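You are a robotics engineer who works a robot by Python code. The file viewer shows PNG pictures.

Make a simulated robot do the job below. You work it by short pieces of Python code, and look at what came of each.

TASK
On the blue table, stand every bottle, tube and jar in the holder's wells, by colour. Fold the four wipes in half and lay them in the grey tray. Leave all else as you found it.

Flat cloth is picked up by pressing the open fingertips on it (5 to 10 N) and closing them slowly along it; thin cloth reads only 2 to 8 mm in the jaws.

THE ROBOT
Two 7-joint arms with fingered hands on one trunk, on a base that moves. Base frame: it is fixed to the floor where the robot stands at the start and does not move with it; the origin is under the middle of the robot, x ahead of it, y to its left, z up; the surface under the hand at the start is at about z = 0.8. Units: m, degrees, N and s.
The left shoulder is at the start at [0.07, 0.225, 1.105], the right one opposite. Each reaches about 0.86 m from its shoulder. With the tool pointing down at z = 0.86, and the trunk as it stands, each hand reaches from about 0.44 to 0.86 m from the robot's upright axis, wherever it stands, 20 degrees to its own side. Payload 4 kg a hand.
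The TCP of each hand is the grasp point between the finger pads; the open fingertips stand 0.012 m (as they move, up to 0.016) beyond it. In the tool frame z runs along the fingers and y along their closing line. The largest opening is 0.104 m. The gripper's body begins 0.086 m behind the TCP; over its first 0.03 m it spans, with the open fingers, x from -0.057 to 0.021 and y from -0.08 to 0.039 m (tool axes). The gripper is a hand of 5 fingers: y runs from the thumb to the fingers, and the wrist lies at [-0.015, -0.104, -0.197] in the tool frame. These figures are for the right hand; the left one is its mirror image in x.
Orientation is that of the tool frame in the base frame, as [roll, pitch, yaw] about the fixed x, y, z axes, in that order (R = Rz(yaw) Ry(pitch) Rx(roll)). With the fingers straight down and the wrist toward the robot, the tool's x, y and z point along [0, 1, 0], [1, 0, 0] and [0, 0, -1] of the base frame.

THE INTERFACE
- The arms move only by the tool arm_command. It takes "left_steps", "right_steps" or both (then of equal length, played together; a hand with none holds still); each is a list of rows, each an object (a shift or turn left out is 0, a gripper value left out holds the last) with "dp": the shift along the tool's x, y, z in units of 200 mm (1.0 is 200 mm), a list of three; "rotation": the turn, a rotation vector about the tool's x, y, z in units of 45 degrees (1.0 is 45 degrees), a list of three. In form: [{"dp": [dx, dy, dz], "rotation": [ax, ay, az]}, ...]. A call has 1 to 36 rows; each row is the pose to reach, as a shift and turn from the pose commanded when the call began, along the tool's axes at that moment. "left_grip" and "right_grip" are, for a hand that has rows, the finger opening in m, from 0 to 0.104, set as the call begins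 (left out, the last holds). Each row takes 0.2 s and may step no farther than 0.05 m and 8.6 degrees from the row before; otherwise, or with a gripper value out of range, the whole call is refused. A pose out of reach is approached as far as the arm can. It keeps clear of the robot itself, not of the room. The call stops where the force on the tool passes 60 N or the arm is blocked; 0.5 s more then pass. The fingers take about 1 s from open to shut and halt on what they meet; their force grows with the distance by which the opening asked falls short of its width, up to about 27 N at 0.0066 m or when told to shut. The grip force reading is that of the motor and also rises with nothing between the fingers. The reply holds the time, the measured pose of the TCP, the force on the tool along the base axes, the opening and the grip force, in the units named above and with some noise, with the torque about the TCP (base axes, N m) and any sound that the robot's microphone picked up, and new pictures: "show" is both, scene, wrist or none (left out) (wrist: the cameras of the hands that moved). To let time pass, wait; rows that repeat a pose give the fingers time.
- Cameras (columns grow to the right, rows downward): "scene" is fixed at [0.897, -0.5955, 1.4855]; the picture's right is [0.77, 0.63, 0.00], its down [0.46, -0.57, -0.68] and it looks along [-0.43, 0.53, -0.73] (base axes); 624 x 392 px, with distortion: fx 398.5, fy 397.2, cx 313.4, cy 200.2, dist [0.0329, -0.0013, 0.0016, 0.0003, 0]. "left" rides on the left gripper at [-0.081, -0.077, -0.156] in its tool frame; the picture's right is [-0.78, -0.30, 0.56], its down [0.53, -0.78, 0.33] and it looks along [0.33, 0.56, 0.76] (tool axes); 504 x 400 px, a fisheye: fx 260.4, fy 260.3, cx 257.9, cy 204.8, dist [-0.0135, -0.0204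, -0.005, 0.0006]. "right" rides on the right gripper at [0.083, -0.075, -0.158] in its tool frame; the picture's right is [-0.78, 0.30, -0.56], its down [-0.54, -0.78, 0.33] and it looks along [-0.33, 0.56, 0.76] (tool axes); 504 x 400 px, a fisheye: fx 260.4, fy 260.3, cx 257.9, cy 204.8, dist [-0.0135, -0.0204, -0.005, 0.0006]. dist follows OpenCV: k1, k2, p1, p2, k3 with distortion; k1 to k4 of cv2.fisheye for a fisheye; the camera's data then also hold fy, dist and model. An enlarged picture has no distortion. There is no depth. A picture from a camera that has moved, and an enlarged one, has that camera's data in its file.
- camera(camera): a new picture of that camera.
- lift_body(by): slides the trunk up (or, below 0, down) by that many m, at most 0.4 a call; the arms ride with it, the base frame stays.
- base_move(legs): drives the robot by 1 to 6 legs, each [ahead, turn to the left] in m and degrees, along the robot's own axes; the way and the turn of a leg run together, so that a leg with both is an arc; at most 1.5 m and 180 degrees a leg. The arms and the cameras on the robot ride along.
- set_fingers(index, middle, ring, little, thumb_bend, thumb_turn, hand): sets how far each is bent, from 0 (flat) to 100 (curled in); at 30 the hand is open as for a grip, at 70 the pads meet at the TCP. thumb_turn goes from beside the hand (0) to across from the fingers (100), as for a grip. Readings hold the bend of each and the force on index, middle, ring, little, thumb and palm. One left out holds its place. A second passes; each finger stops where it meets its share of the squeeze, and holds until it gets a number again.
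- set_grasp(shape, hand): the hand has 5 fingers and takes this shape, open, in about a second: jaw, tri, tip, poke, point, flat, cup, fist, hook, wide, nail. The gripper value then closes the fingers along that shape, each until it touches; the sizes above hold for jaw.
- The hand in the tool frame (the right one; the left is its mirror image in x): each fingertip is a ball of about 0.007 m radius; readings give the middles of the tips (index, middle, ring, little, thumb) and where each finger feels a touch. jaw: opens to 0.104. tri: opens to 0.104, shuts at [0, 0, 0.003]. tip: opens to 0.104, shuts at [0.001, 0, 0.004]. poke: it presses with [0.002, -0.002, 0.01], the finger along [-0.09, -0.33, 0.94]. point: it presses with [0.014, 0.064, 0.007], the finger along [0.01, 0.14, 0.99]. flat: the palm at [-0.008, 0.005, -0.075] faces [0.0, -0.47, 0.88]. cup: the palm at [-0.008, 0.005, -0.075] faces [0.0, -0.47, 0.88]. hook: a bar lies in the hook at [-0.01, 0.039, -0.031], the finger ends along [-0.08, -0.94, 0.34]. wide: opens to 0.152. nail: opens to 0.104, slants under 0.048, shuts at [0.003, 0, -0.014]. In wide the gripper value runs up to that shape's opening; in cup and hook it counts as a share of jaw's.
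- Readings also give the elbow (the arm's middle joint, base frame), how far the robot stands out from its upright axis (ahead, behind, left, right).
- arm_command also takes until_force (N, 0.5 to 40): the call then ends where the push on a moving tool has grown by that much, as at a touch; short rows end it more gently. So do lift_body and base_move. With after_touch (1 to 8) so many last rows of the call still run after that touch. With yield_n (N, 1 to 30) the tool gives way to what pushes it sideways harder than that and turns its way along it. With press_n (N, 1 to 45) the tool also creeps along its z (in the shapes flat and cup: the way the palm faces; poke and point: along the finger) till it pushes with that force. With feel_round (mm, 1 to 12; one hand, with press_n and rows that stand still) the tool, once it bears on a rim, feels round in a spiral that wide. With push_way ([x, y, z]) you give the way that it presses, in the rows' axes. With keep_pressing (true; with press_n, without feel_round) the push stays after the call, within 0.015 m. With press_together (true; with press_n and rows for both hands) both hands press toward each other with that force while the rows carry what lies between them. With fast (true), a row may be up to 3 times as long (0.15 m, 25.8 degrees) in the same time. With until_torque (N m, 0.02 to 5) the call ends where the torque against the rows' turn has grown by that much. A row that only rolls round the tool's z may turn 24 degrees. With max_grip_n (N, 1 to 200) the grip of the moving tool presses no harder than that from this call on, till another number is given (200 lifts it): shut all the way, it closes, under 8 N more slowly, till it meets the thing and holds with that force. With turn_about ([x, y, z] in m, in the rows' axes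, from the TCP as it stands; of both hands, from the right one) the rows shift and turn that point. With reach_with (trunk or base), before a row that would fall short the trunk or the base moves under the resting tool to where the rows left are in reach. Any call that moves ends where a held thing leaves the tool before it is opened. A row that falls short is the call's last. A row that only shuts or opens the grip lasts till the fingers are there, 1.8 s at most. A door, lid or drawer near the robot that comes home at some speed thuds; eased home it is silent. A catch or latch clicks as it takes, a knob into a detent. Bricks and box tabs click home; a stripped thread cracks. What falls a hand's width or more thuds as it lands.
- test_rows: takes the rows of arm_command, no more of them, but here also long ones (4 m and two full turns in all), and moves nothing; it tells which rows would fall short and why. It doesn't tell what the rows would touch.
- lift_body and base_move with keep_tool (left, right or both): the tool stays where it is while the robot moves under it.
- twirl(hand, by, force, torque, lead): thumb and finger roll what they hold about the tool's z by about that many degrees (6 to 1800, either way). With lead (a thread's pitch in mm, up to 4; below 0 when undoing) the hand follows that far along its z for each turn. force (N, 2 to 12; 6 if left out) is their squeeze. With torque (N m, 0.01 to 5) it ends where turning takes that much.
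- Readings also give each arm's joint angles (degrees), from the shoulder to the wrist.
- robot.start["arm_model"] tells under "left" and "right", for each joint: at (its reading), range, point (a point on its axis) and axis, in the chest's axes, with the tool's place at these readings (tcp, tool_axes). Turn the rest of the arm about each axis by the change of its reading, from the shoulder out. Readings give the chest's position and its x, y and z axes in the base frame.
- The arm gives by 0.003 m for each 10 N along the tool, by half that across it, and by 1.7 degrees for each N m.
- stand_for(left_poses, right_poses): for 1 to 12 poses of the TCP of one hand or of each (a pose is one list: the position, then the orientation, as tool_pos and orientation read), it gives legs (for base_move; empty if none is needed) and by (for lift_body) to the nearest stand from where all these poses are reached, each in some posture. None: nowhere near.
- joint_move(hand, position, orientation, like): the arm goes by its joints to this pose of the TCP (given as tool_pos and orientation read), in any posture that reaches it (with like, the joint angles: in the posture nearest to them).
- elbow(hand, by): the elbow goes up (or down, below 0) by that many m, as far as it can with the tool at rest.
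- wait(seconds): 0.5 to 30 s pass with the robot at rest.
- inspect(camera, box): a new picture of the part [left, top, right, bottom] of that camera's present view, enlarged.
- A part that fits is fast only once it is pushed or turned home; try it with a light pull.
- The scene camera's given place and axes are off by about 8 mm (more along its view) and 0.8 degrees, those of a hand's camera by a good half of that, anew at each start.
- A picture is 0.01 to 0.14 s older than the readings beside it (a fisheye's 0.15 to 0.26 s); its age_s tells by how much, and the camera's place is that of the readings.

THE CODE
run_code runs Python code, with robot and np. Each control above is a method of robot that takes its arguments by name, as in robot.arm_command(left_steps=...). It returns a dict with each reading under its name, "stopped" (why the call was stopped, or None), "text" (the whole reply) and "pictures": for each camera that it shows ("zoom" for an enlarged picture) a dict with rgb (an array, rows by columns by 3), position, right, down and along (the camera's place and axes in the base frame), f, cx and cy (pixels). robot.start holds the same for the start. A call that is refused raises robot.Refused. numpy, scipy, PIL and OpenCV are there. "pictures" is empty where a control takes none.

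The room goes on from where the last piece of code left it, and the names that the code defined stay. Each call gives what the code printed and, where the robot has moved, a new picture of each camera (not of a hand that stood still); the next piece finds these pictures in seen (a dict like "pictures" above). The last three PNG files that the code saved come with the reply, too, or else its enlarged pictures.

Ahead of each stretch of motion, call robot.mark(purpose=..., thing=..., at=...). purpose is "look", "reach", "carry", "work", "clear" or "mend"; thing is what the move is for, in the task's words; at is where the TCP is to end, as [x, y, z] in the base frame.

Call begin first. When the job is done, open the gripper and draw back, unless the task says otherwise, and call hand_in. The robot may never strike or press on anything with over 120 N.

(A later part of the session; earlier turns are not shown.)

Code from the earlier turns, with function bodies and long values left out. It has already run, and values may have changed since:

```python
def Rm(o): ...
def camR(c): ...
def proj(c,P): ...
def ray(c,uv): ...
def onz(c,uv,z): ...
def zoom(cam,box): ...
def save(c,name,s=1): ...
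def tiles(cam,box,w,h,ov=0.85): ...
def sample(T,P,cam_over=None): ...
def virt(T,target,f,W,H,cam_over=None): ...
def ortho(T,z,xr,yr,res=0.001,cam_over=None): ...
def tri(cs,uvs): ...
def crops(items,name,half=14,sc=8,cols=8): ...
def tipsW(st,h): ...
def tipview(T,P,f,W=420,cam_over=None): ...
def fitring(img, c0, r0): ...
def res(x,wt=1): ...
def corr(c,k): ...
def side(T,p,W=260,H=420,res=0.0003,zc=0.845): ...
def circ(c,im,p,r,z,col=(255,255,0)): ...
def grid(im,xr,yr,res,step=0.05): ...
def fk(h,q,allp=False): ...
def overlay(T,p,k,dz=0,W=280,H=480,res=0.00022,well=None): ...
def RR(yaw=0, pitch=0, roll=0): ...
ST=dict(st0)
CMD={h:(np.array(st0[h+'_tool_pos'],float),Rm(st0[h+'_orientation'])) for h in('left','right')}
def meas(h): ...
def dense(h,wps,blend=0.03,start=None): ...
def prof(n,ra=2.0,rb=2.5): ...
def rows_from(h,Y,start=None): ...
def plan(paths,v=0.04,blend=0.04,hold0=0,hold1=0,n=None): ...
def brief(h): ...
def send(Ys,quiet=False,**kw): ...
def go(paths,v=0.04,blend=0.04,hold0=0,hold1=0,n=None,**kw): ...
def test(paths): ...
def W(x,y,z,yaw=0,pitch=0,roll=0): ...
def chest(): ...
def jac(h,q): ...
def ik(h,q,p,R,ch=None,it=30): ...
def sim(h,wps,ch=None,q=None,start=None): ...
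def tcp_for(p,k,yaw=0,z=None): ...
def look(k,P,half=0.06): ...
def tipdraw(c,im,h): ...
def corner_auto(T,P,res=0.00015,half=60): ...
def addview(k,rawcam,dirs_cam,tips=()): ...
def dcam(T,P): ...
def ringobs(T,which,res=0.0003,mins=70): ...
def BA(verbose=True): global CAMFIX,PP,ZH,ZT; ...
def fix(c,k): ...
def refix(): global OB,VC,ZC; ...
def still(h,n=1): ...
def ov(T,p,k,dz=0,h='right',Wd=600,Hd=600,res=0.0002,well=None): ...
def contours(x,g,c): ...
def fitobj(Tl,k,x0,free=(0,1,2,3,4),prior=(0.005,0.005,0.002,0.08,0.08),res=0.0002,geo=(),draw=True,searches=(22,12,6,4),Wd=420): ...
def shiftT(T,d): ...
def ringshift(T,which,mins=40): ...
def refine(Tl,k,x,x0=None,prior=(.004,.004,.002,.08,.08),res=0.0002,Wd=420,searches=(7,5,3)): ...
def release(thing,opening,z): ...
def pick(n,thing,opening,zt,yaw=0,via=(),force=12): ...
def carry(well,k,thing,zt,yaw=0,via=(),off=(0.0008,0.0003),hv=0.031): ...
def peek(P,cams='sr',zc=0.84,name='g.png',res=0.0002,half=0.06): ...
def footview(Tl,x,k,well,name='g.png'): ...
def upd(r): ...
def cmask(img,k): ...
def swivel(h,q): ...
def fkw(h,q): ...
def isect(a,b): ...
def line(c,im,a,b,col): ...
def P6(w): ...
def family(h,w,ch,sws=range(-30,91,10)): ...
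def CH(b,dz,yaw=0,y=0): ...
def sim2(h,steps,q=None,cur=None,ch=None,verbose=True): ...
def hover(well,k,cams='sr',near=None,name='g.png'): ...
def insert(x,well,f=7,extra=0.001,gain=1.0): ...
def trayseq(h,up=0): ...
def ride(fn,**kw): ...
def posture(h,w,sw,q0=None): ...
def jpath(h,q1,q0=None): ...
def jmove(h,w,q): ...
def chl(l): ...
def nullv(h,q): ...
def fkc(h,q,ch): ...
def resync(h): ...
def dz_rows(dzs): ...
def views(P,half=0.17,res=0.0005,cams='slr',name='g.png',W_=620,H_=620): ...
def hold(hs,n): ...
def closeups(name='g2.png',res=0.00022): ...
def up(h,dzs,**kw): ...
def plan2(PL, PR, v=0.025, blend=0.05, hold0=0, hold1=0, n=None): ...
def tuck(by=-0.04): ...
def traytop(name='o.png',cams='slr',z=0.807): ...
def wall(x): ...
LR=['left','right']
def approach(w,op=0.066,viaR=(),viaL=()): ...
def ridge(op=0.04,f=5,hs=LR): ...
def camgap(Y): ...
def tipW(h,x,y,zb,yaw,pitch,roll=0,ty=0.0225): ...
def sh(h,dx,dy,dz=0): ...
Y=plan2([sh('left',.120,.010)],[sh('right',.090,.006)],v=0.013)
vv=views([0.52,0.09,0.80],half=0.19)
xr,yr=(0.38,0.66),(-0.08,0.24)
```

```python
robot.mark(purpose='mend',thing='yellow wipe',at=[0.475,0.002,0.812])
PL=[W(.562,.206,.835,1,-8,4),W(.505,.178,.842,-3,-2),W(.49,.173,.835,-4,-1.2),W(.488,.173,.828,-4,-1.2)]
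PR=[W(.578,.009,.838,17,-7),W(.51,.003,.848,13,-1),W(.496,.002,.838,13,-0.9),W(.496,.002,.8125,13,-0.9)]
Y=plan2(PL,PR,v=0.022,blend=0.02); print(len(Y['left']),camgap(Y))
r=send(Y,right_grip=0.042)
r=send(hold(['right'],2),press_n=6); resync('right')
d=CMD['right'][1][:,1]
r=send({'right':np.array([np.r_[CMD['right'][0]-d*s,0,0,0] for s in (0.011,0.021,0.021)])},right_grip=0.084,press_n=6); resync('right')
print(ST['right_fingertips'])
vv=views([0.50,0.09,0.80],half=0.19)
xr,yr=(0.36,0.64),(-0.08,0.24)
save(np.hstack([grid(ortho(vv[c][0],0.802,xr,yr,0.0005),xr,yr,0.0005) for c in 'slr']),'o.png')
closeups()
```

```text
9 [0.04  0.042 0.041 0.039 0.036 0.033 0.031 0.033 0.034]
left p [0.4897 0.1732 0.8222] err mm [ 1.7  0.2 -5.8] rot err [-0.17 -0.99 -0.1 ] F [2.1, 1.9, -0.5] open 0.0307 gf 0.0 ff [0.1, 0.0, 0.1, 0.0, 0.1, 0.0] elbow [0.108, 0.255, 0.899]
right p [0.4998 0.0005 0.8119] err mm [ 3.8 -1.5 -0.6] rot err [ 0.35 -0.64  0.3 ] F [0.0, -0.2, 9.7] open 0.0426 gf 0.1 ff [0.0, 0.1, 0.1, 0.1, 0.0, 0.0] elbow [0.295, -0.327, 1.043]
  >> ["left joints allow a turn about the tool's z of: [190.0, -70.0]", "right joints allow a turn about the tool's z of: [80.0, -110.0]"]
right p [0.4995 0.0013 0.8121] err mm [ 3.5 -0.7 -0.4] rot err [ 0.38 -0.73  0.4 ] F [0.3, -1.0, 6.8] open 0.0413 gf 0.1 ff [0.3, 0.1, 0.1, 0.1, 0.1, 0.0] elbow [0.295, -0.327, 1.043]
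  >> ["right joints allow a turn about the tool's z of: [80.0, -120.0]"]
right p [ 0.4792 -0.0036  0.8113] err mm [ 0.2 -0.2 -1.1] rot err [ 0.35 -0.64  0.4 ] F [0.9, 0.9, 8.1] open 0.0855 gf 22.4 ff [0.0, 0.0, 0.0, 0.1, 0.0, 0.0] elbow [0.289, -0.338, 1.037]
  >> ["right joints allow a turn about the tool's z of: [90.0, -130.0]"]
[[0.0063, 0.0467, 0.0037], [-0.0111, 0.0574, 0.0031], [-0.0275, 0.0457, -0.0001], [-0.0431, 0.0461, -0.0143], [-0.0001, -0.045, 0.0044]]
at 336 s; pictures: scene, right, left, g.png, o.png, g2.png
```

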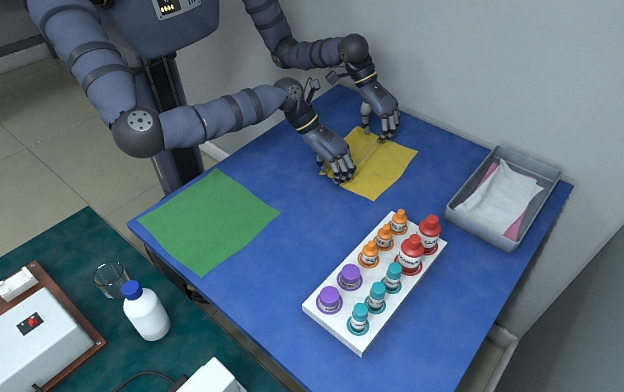

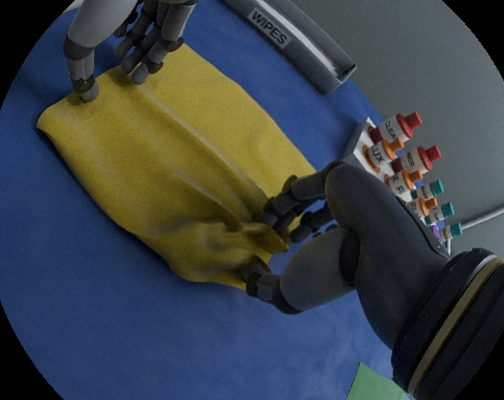

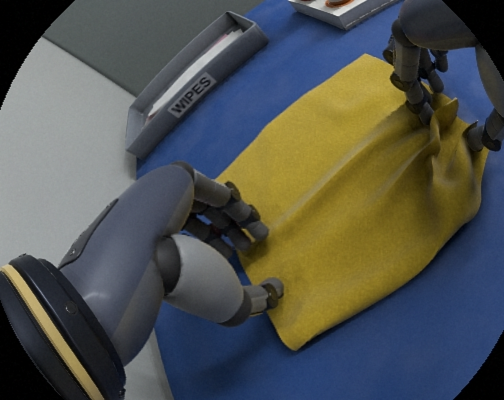

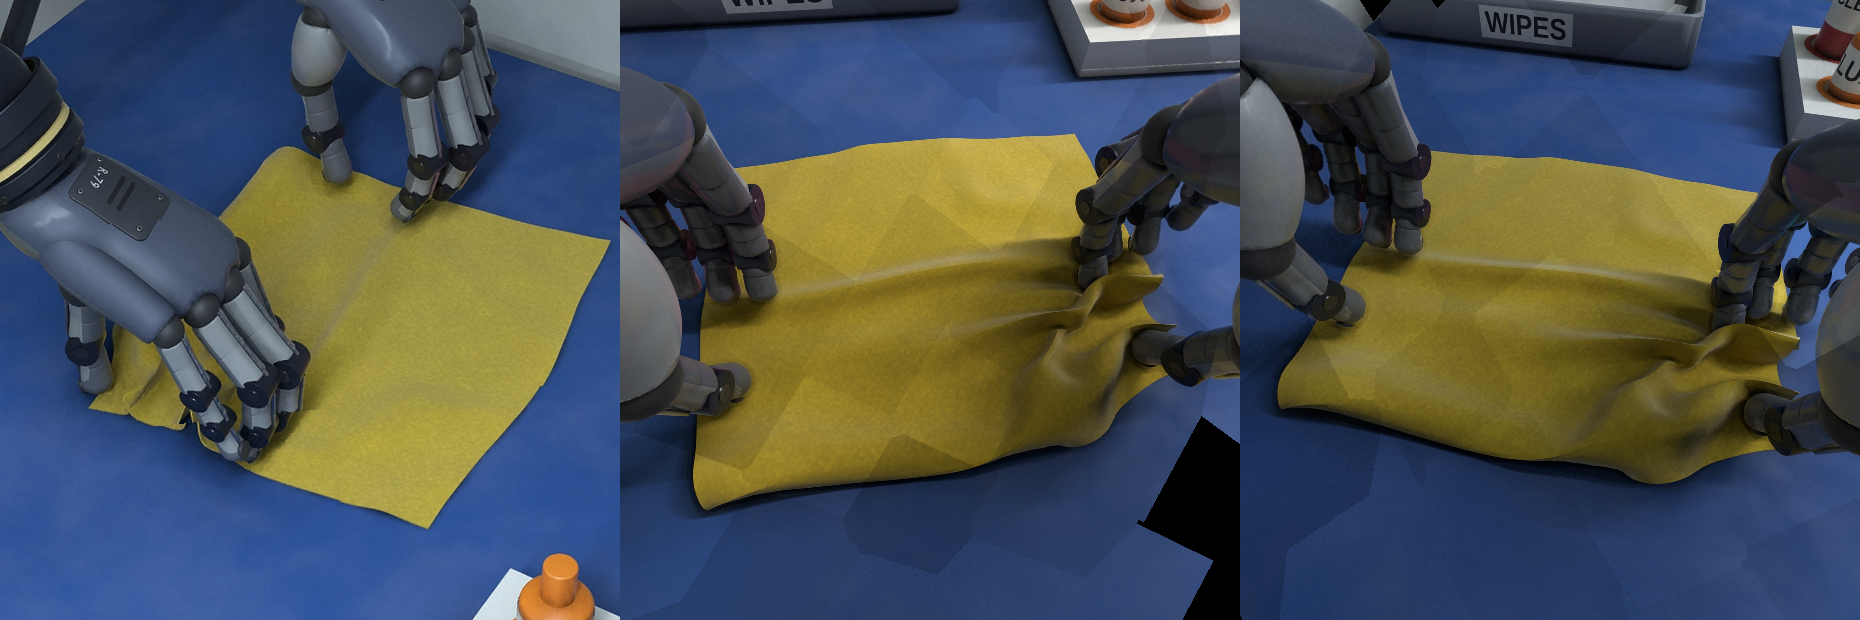

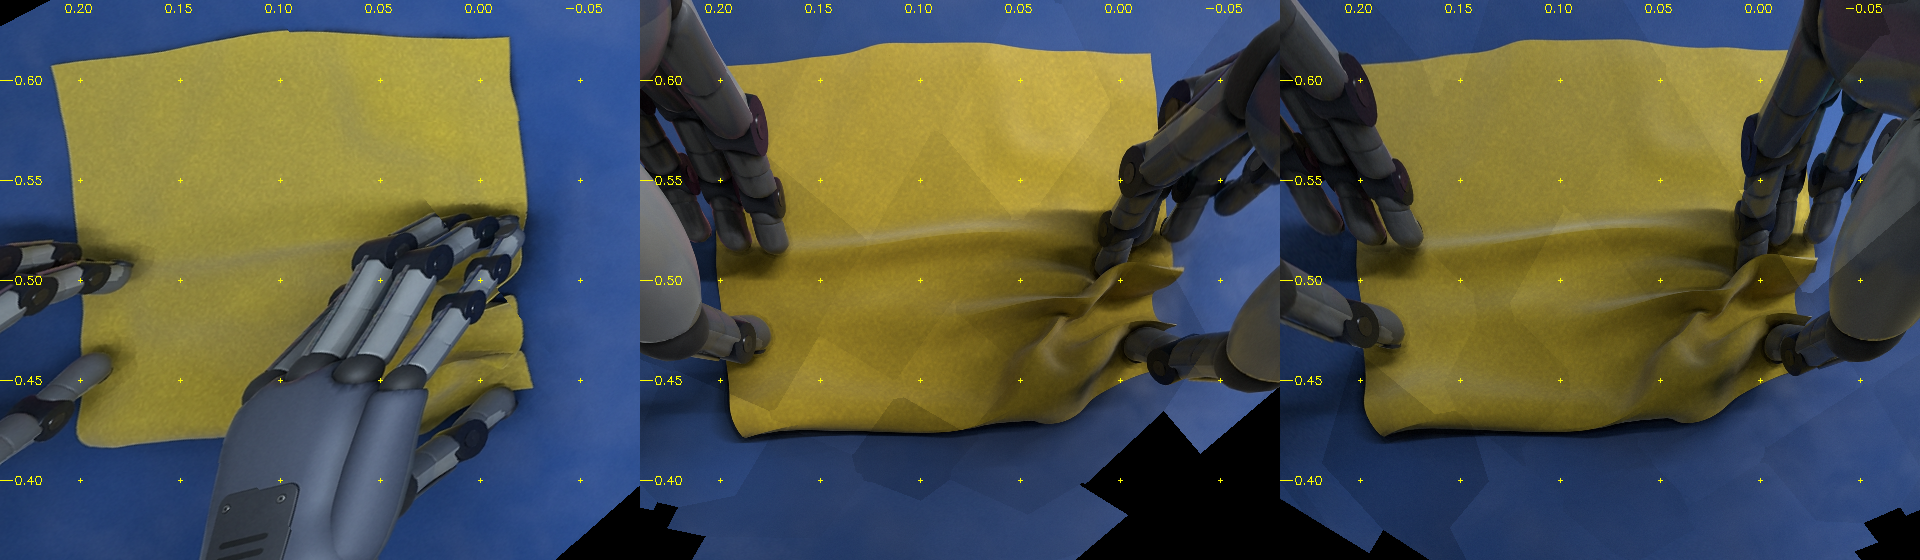

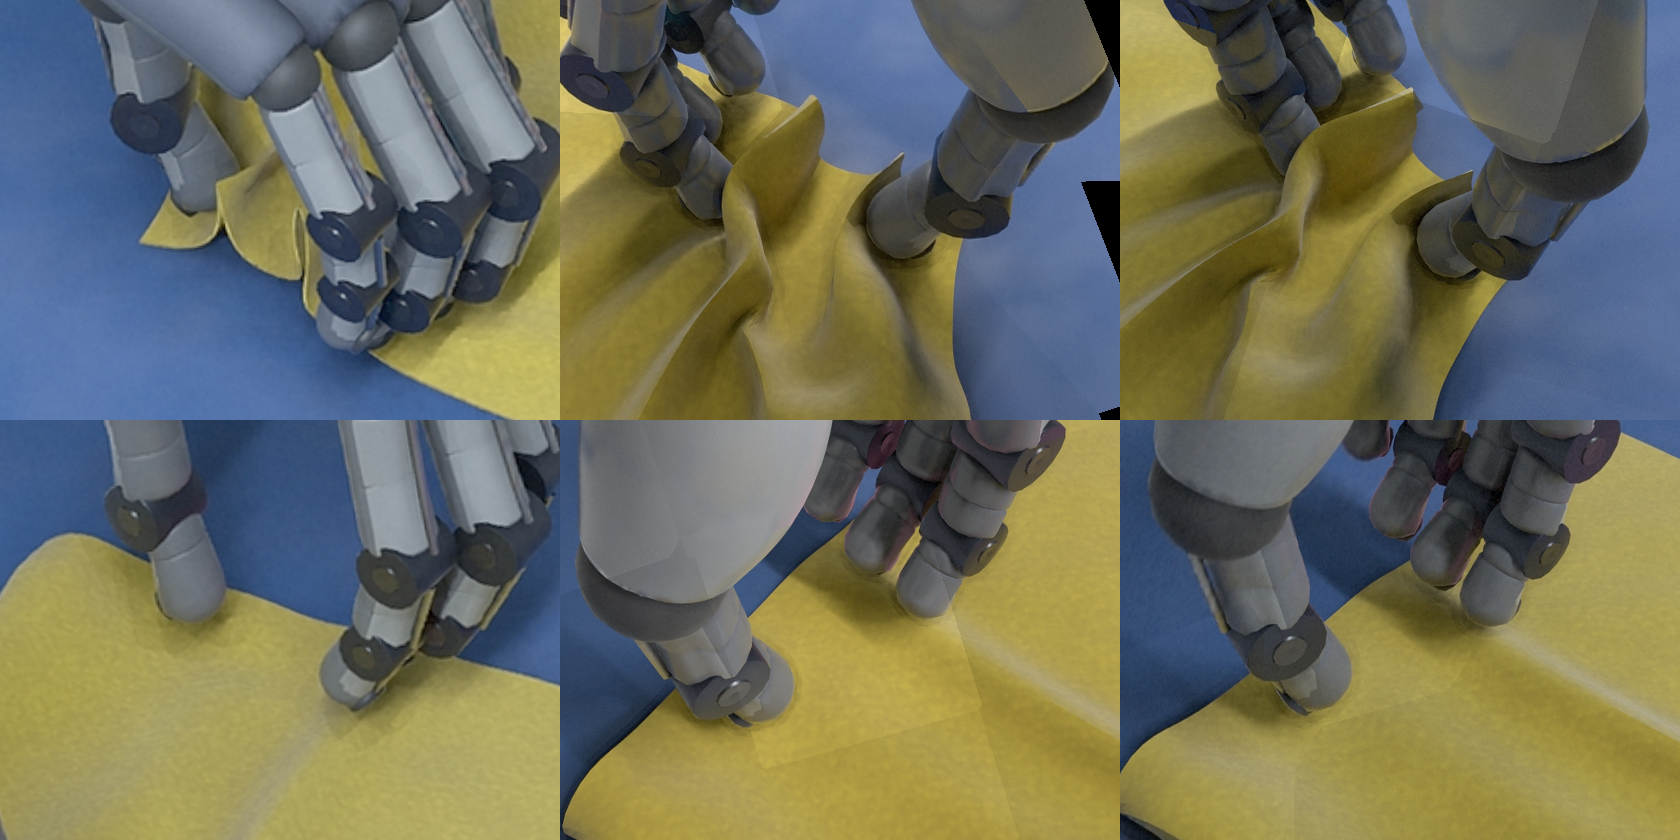

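```python
r=upd(robot.wait(seconds=0.5)); brief('right'); print(ST['right_fingertips']); print([ (k,ST[k]) for k in ST if k.startswith('right') and ('bend' in k or 'touch' in k or 'torque' in k)])
p,R=meas('right'); print((np.array(ST['right_fingertips'])@R.T+p).round(4))
views([0.48,-0.005,0.808],half=0.06,res=0.00018,name='a.png');
```

```text
right p [ 0.481  -0.0038  0.8116] err mm [ 1.8 -0.2  0.3] rot err [ 0.3  -0.85  0.4 ] F [6.3, 2.0, 6.5] open 0.0409 gf 0.7 ff [0.0, 0.0, 0.0, 0.0, 0.1, 0.0] elbow [0.289, -0.338, 1.038]
[[0.005, 0.0262, 0.0026], [-0.0111, 0.0345, 0.0031], [-0.0275, 0.0243, -0.0002], [-0.0415, 0.0258, -0.0118], [0.0006, -0.0212, 0.002]]
[('right_wrist_torque', [0.14, 0.33, 0.16]), ('right_bend', [56.0, 50.0, 58.0, 57.0, 58.0, 100.0]), ('right_touch', [[0.0092, 0.0291, 0.0122], None, None, None, None])]
[[ 0.5053  0.0071  0.809 ]
 [ 0.5171 -0.0066  0.8085]
 [ 0.511  -0.0249  0.8118]
 [ 0.5157 -0.0382  0.8233]
 [ 0.4602 -0.0081  0.8096]]
at 336 s; pictures: scene, a.png
```

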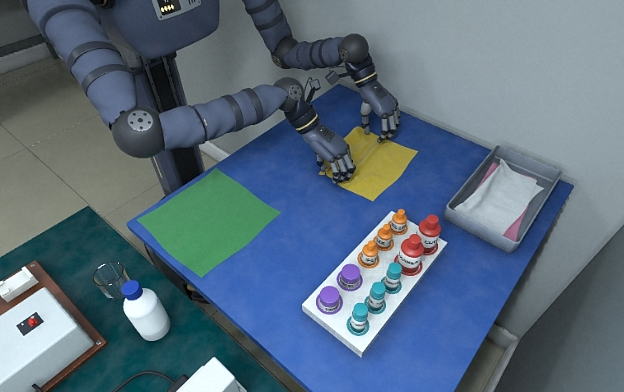

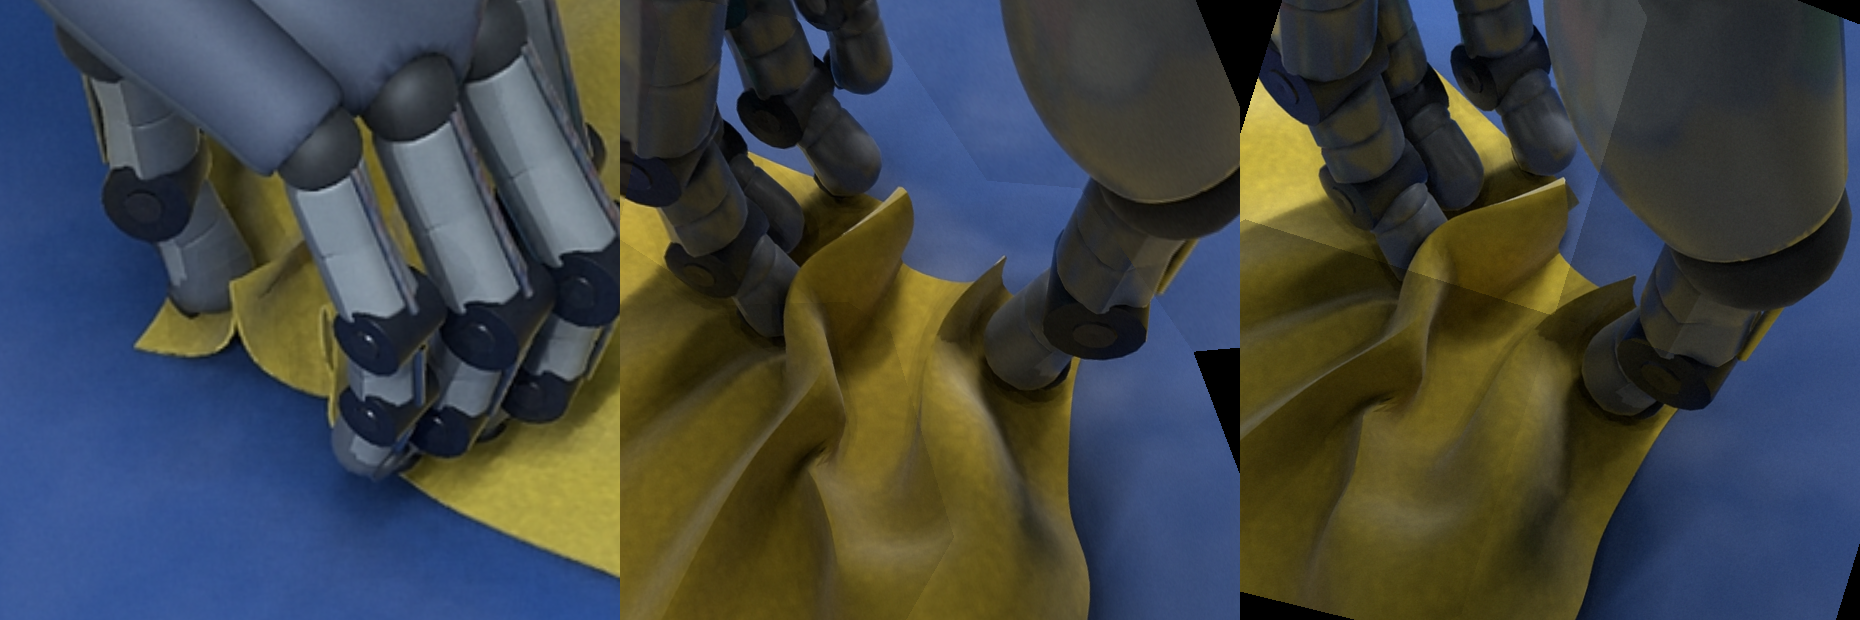

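```python
robot.mark(purpose='mend',thing='yellow wipe',at=[0.481,-0.004,0.811])
resync('right')
r=send(hold(['right'],2),press_n=10); resync('right')
r=upd(robot.set_fingers(index=42,middle=40,ring=43,little=43,thumb_bend=30,hand='right')); brief('right'); print(r['stopped'],ST['right_bend'])
p,R=meas('right'); print((np.array(ST['right_fingertips'])@R.T+p).round(4))
vv=views([0.50,0.09,0.80],half=0.19)
save(np.hstack([grid(ortho(vv[c][0],0.802,xr,yr,0.0005),xr,yr,0.0005) for c in 'slr']),'o.png')
views([0.48,-0.005,0.808],half=0.07,res=0.00022,name='a.png');
```

```text
right p [ 0.4807 -0.004   0.8118] err mm [-0.3 -0.2  0.2] rot err [ 0.42 -0.93  0.3 ] F [4.9, 1.1, 8.0] open 0.0386 gf 0.6 ff [1.1, 0.0, 0.1, 0.0, 0.0, 0.0] elbow [0.289, -0.338, 1.037]
  >> ["right joints allow a turn about the tool's z of: [90.0, -130.0]"]
right p [ 0.4795 -0.0032  0.8111] err mm [-1.2  0.8 -0.7] rot err [ 0.37 -1.15  0.5 ] F [0.2, 2.1, 6.7] open 0.0878 gf 0.0 ff [0.0, 0.0, 0.1, 0.1, 0.0, 0.0] elbow [0.289, -0.338, 1.037]
None [42.0, 41.0, 43.0, 51.0, 35.0, 100.0]
[[ 0.5208  0.0129  0.8076]
 [ 0.5272 -0.0036  0.8081]
 [ 0.5278 -0.0208  0.8111]
 [ 0.5224 -0.0341  0.8231]
 [ 0.4241 -0.0232  0.8097]]
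at 338 s; pictures: scene, right, g.png, o.png, a.png
```

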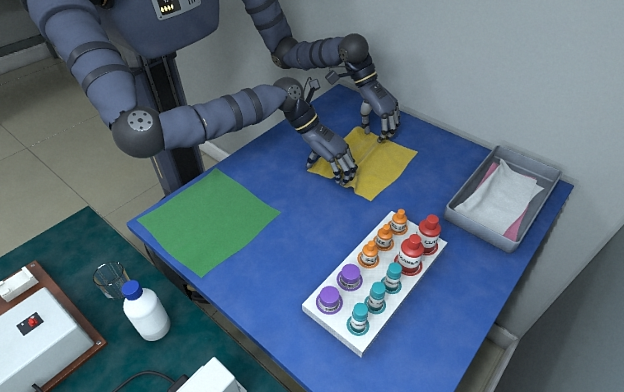

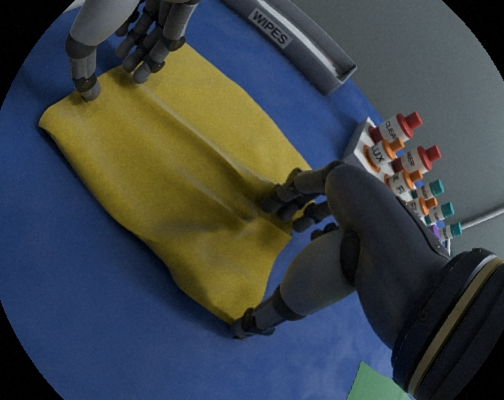

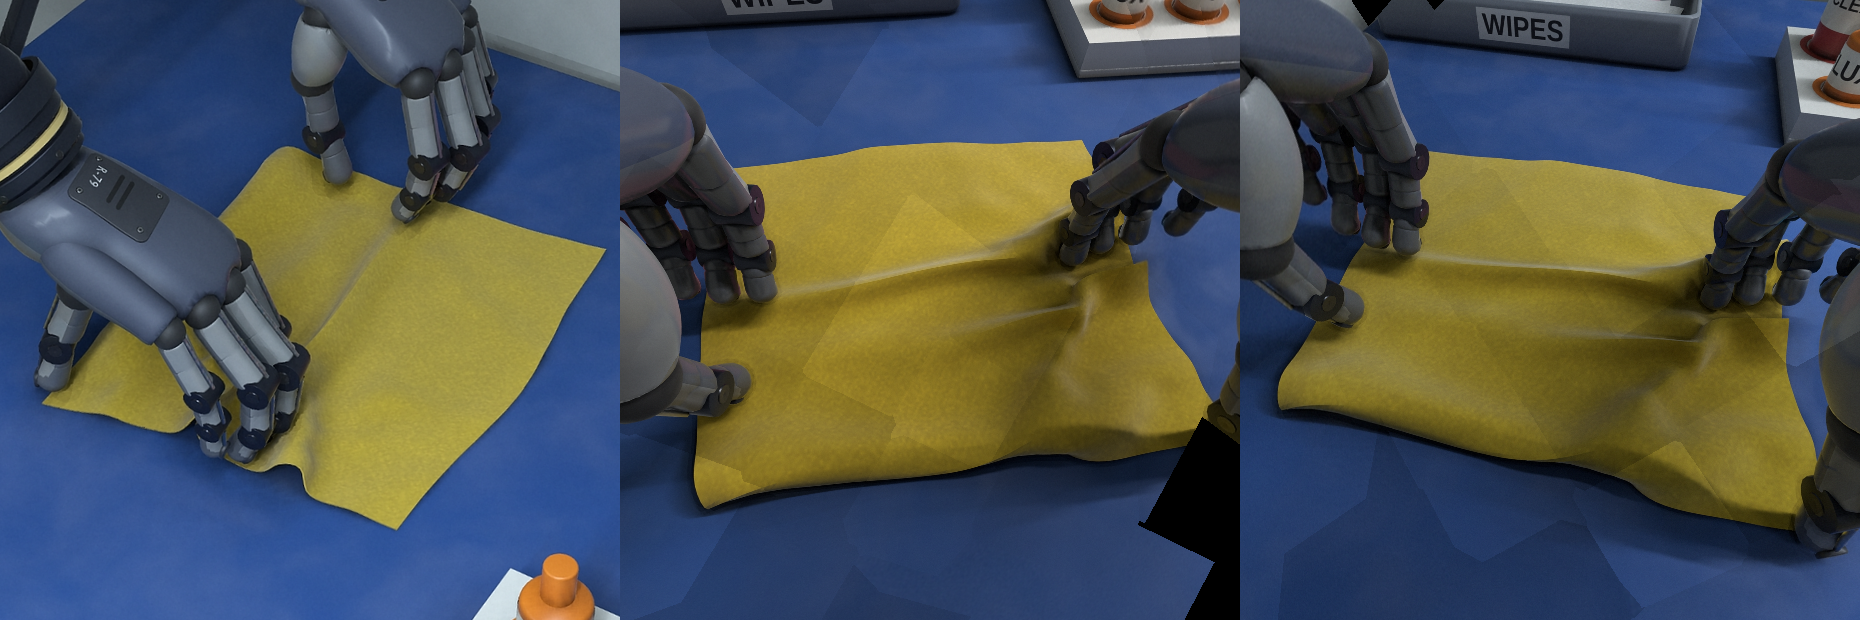

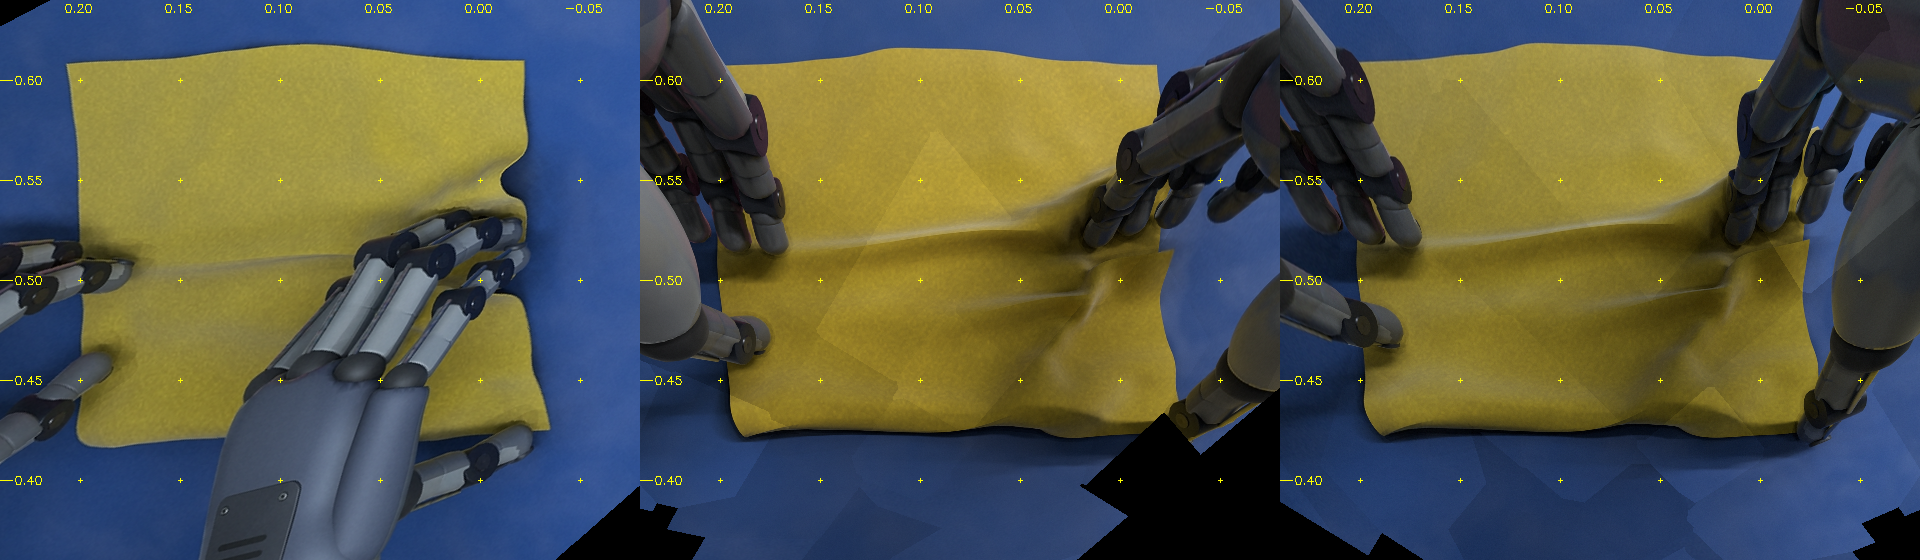

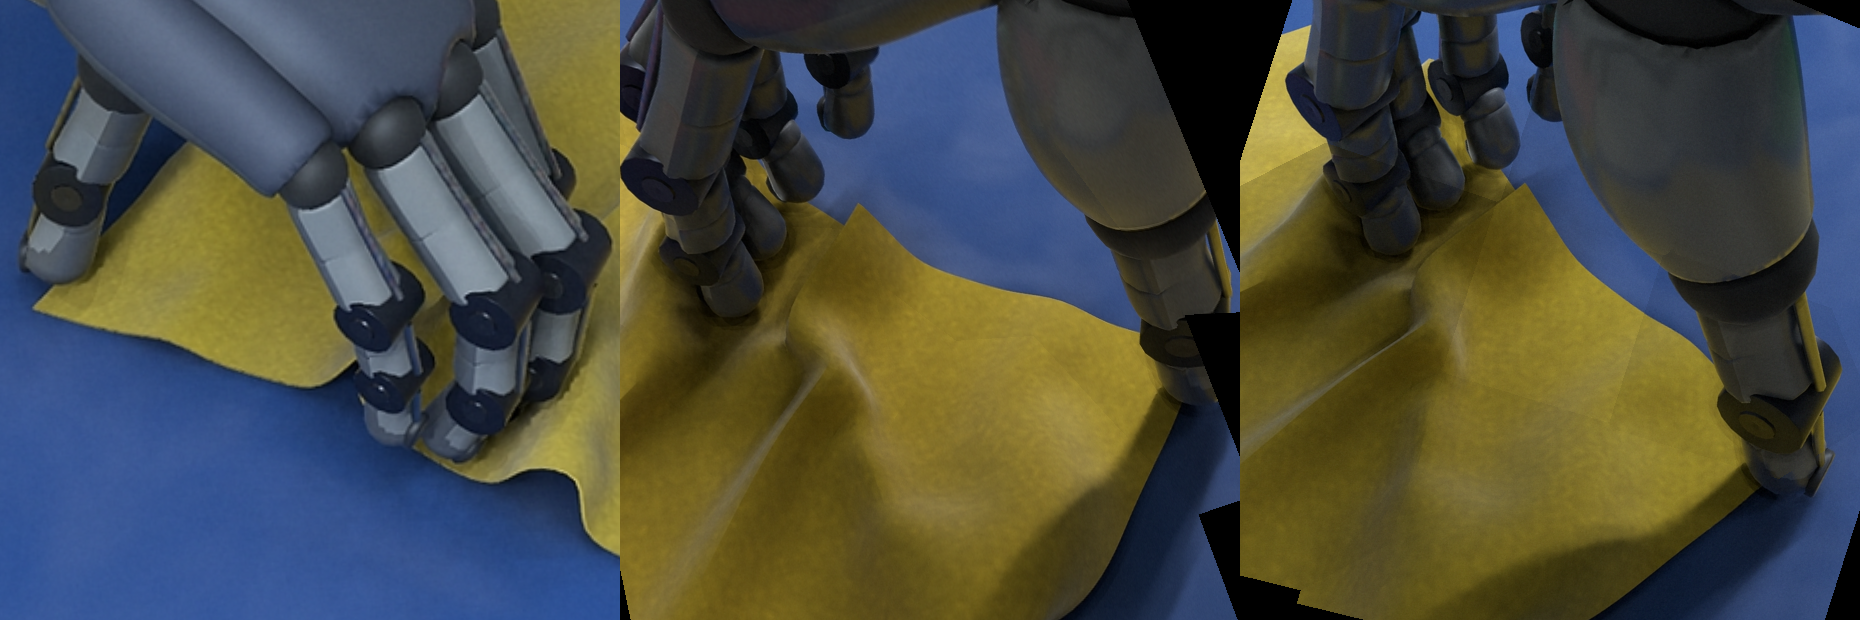

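```python
robot.mark(purpose='mend',thing='yellow wipe',at=[0.499,0.004,0.811])
resync('right')
r=go({'right':[W(.481,-.002,.832,13,0)]},n=2)
r=go({'right':[W(.498,.004,.842,10,1.0)]},n=2,right_grip=0.044)
r=go({'right':[W(.499,.004,.8128,10,1.2)]},v=0.012,right_grip=0.051)
r=send(hold(['right'],2),press_n=10); resync('right')
p,R=meas('right'); print((np.array(ST['right_fingertips'])@R.T+p).round(4),ST['right_bend'])
views([0.495,-0.005,0.808],half=0.07,res=0.00022,name='a.png');
```

```text
right p [ 0.4799 -0.0032  0.8278] err mm [-1.1 -1.2 -4.2] rot err [ 0.21 -0.46  0.5 ] F [-0.1, -0.3, -0.5] open 0.0878 gf 0.1 ff [0.0, 0.0, 0.0, 0.0, 0.1, 0.0] elbow [0.292, -0.34, 1.042]
  >> ["right joints allow a turn about the tool's z of: [100.0, -140.0]"]
right p [0.4964 0.0027 0.837 ] err mm [-1.6 -1.3 -5. ] rot err [ 0.17 -0.38  0.5 ] F [0.2, 0.3, -2.0] open 0.0475 gf 0.9 ff [0.0, 0.0, 0.0, 0.1, 0.0, 0.0] elbow [0.296, -0.327, 1.045]
  >> ["right joints allow a turn about the tool's z of: [80.0, -130.0]"]
right p [0.4983 0.0038 0.8126] err mm [-0.7 -0.2 -0.2] rot err [0.2  0.04 0.6 ] F [-0.4, 0.2, 7.6] open 0.0508 gf 0.1 ff [0.1, 0.0, 0.0, 0.1, 0.0, 0.1] elbow [0.292, -0.323, 1.037]
  >> ["right joints allow a turn about the tool's z of: [80.0, -120.0]"]
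right p [0.4977 0.0035 0.812 ] err mm [-1.3 -0.5 -0.8] rot err [0.18 0.13 0.6 ] F [-0.2, -1.4, 8.1] open 0.0512 gf 0.0 ff [0.0, 0.0, 0.0, 0.1, 0.0, 0.1] elbow [0.292, -0.323, 1.037]
  >> ["right joints allow a turn about the tool's z of: [80.0, -120.0]"]
[[ 0.5298  0.0156  0.8086]
 [ 0.5325 -0.001   0.8086]
 [ 0.5355 -0.0177  0.8132]
 [ 0.539  -0.0311  0.8246]
 [ 0.4644 -0.0043  0.8087]] [50.0, 50.0, 51.0, 51.0, 50.0, 100.0]
at 342 s; pictures: scene, right, a.png
```

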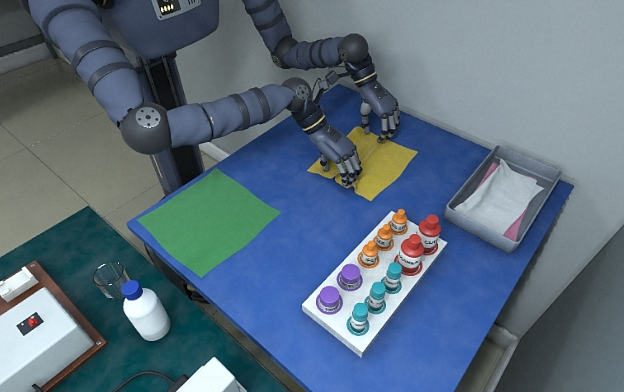

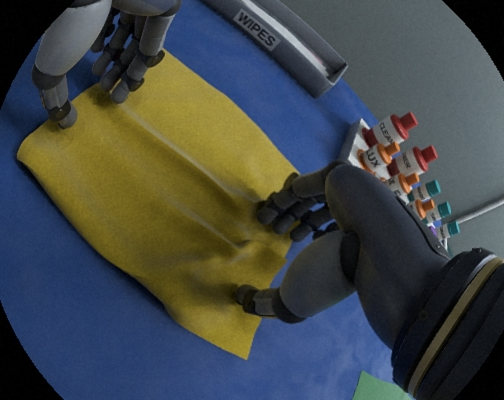

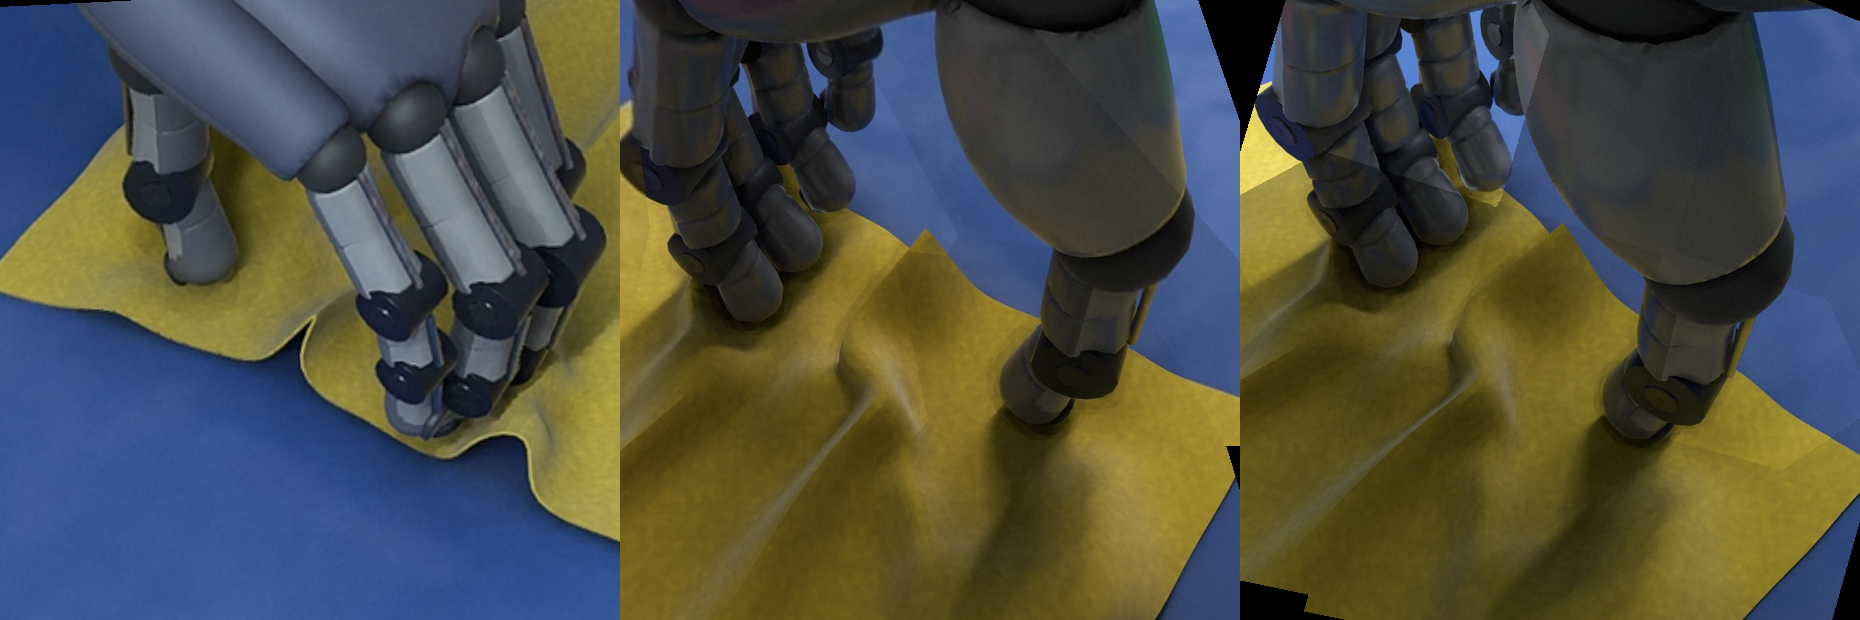

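```python
r=upd(robot.set_fingers(index=29,middle=29,ring=30,little=32,hand='right')); brief('right'); print(r['stopped'],ST['right_bend'])
p,R=meas('right'); print((np.array(ST['right_fingertips'])@R.T+p).round(4))
vv=views([0.50,0.09,0.80],half=0.19)
save(np.hstack([grid(ortho(vv[c][0],0.802,xr,yr,0.0005),xr,yr,0.0005) for c in 'slr']),'o.png')
views([0.505,-0.005,0.808],half=0.07,res=0.00022,name='a.png');
```

```text
right p [0.498  0.0033 0.8119] err mm [ 0.3 -0.2 -0.1] rot err [0.18 0.13 0.6 ] F [-0.2, -0.7, 8.0] open 0.0742 gf 0.0 ff [0.1, 0.1, 0.0, 0.0, 0.0, 0.1] elbow [0.292, -0.323, 1.037]
None [33.0, 28.0, 30.0, 35.0, 51.0, 100.0]
[[ 0.5508  0.0198  0.8087]
 [ 0.5611  0.0036  0.8089]
 [ 0.5623 -0.0134  0.813 ]
 [ 0.5581 -0.0287  0.83  ]
 [ 0.4641 -0.0026  0.8088]]
at 344 s; pictures: scene, right, g.png, o.png, a.png
```

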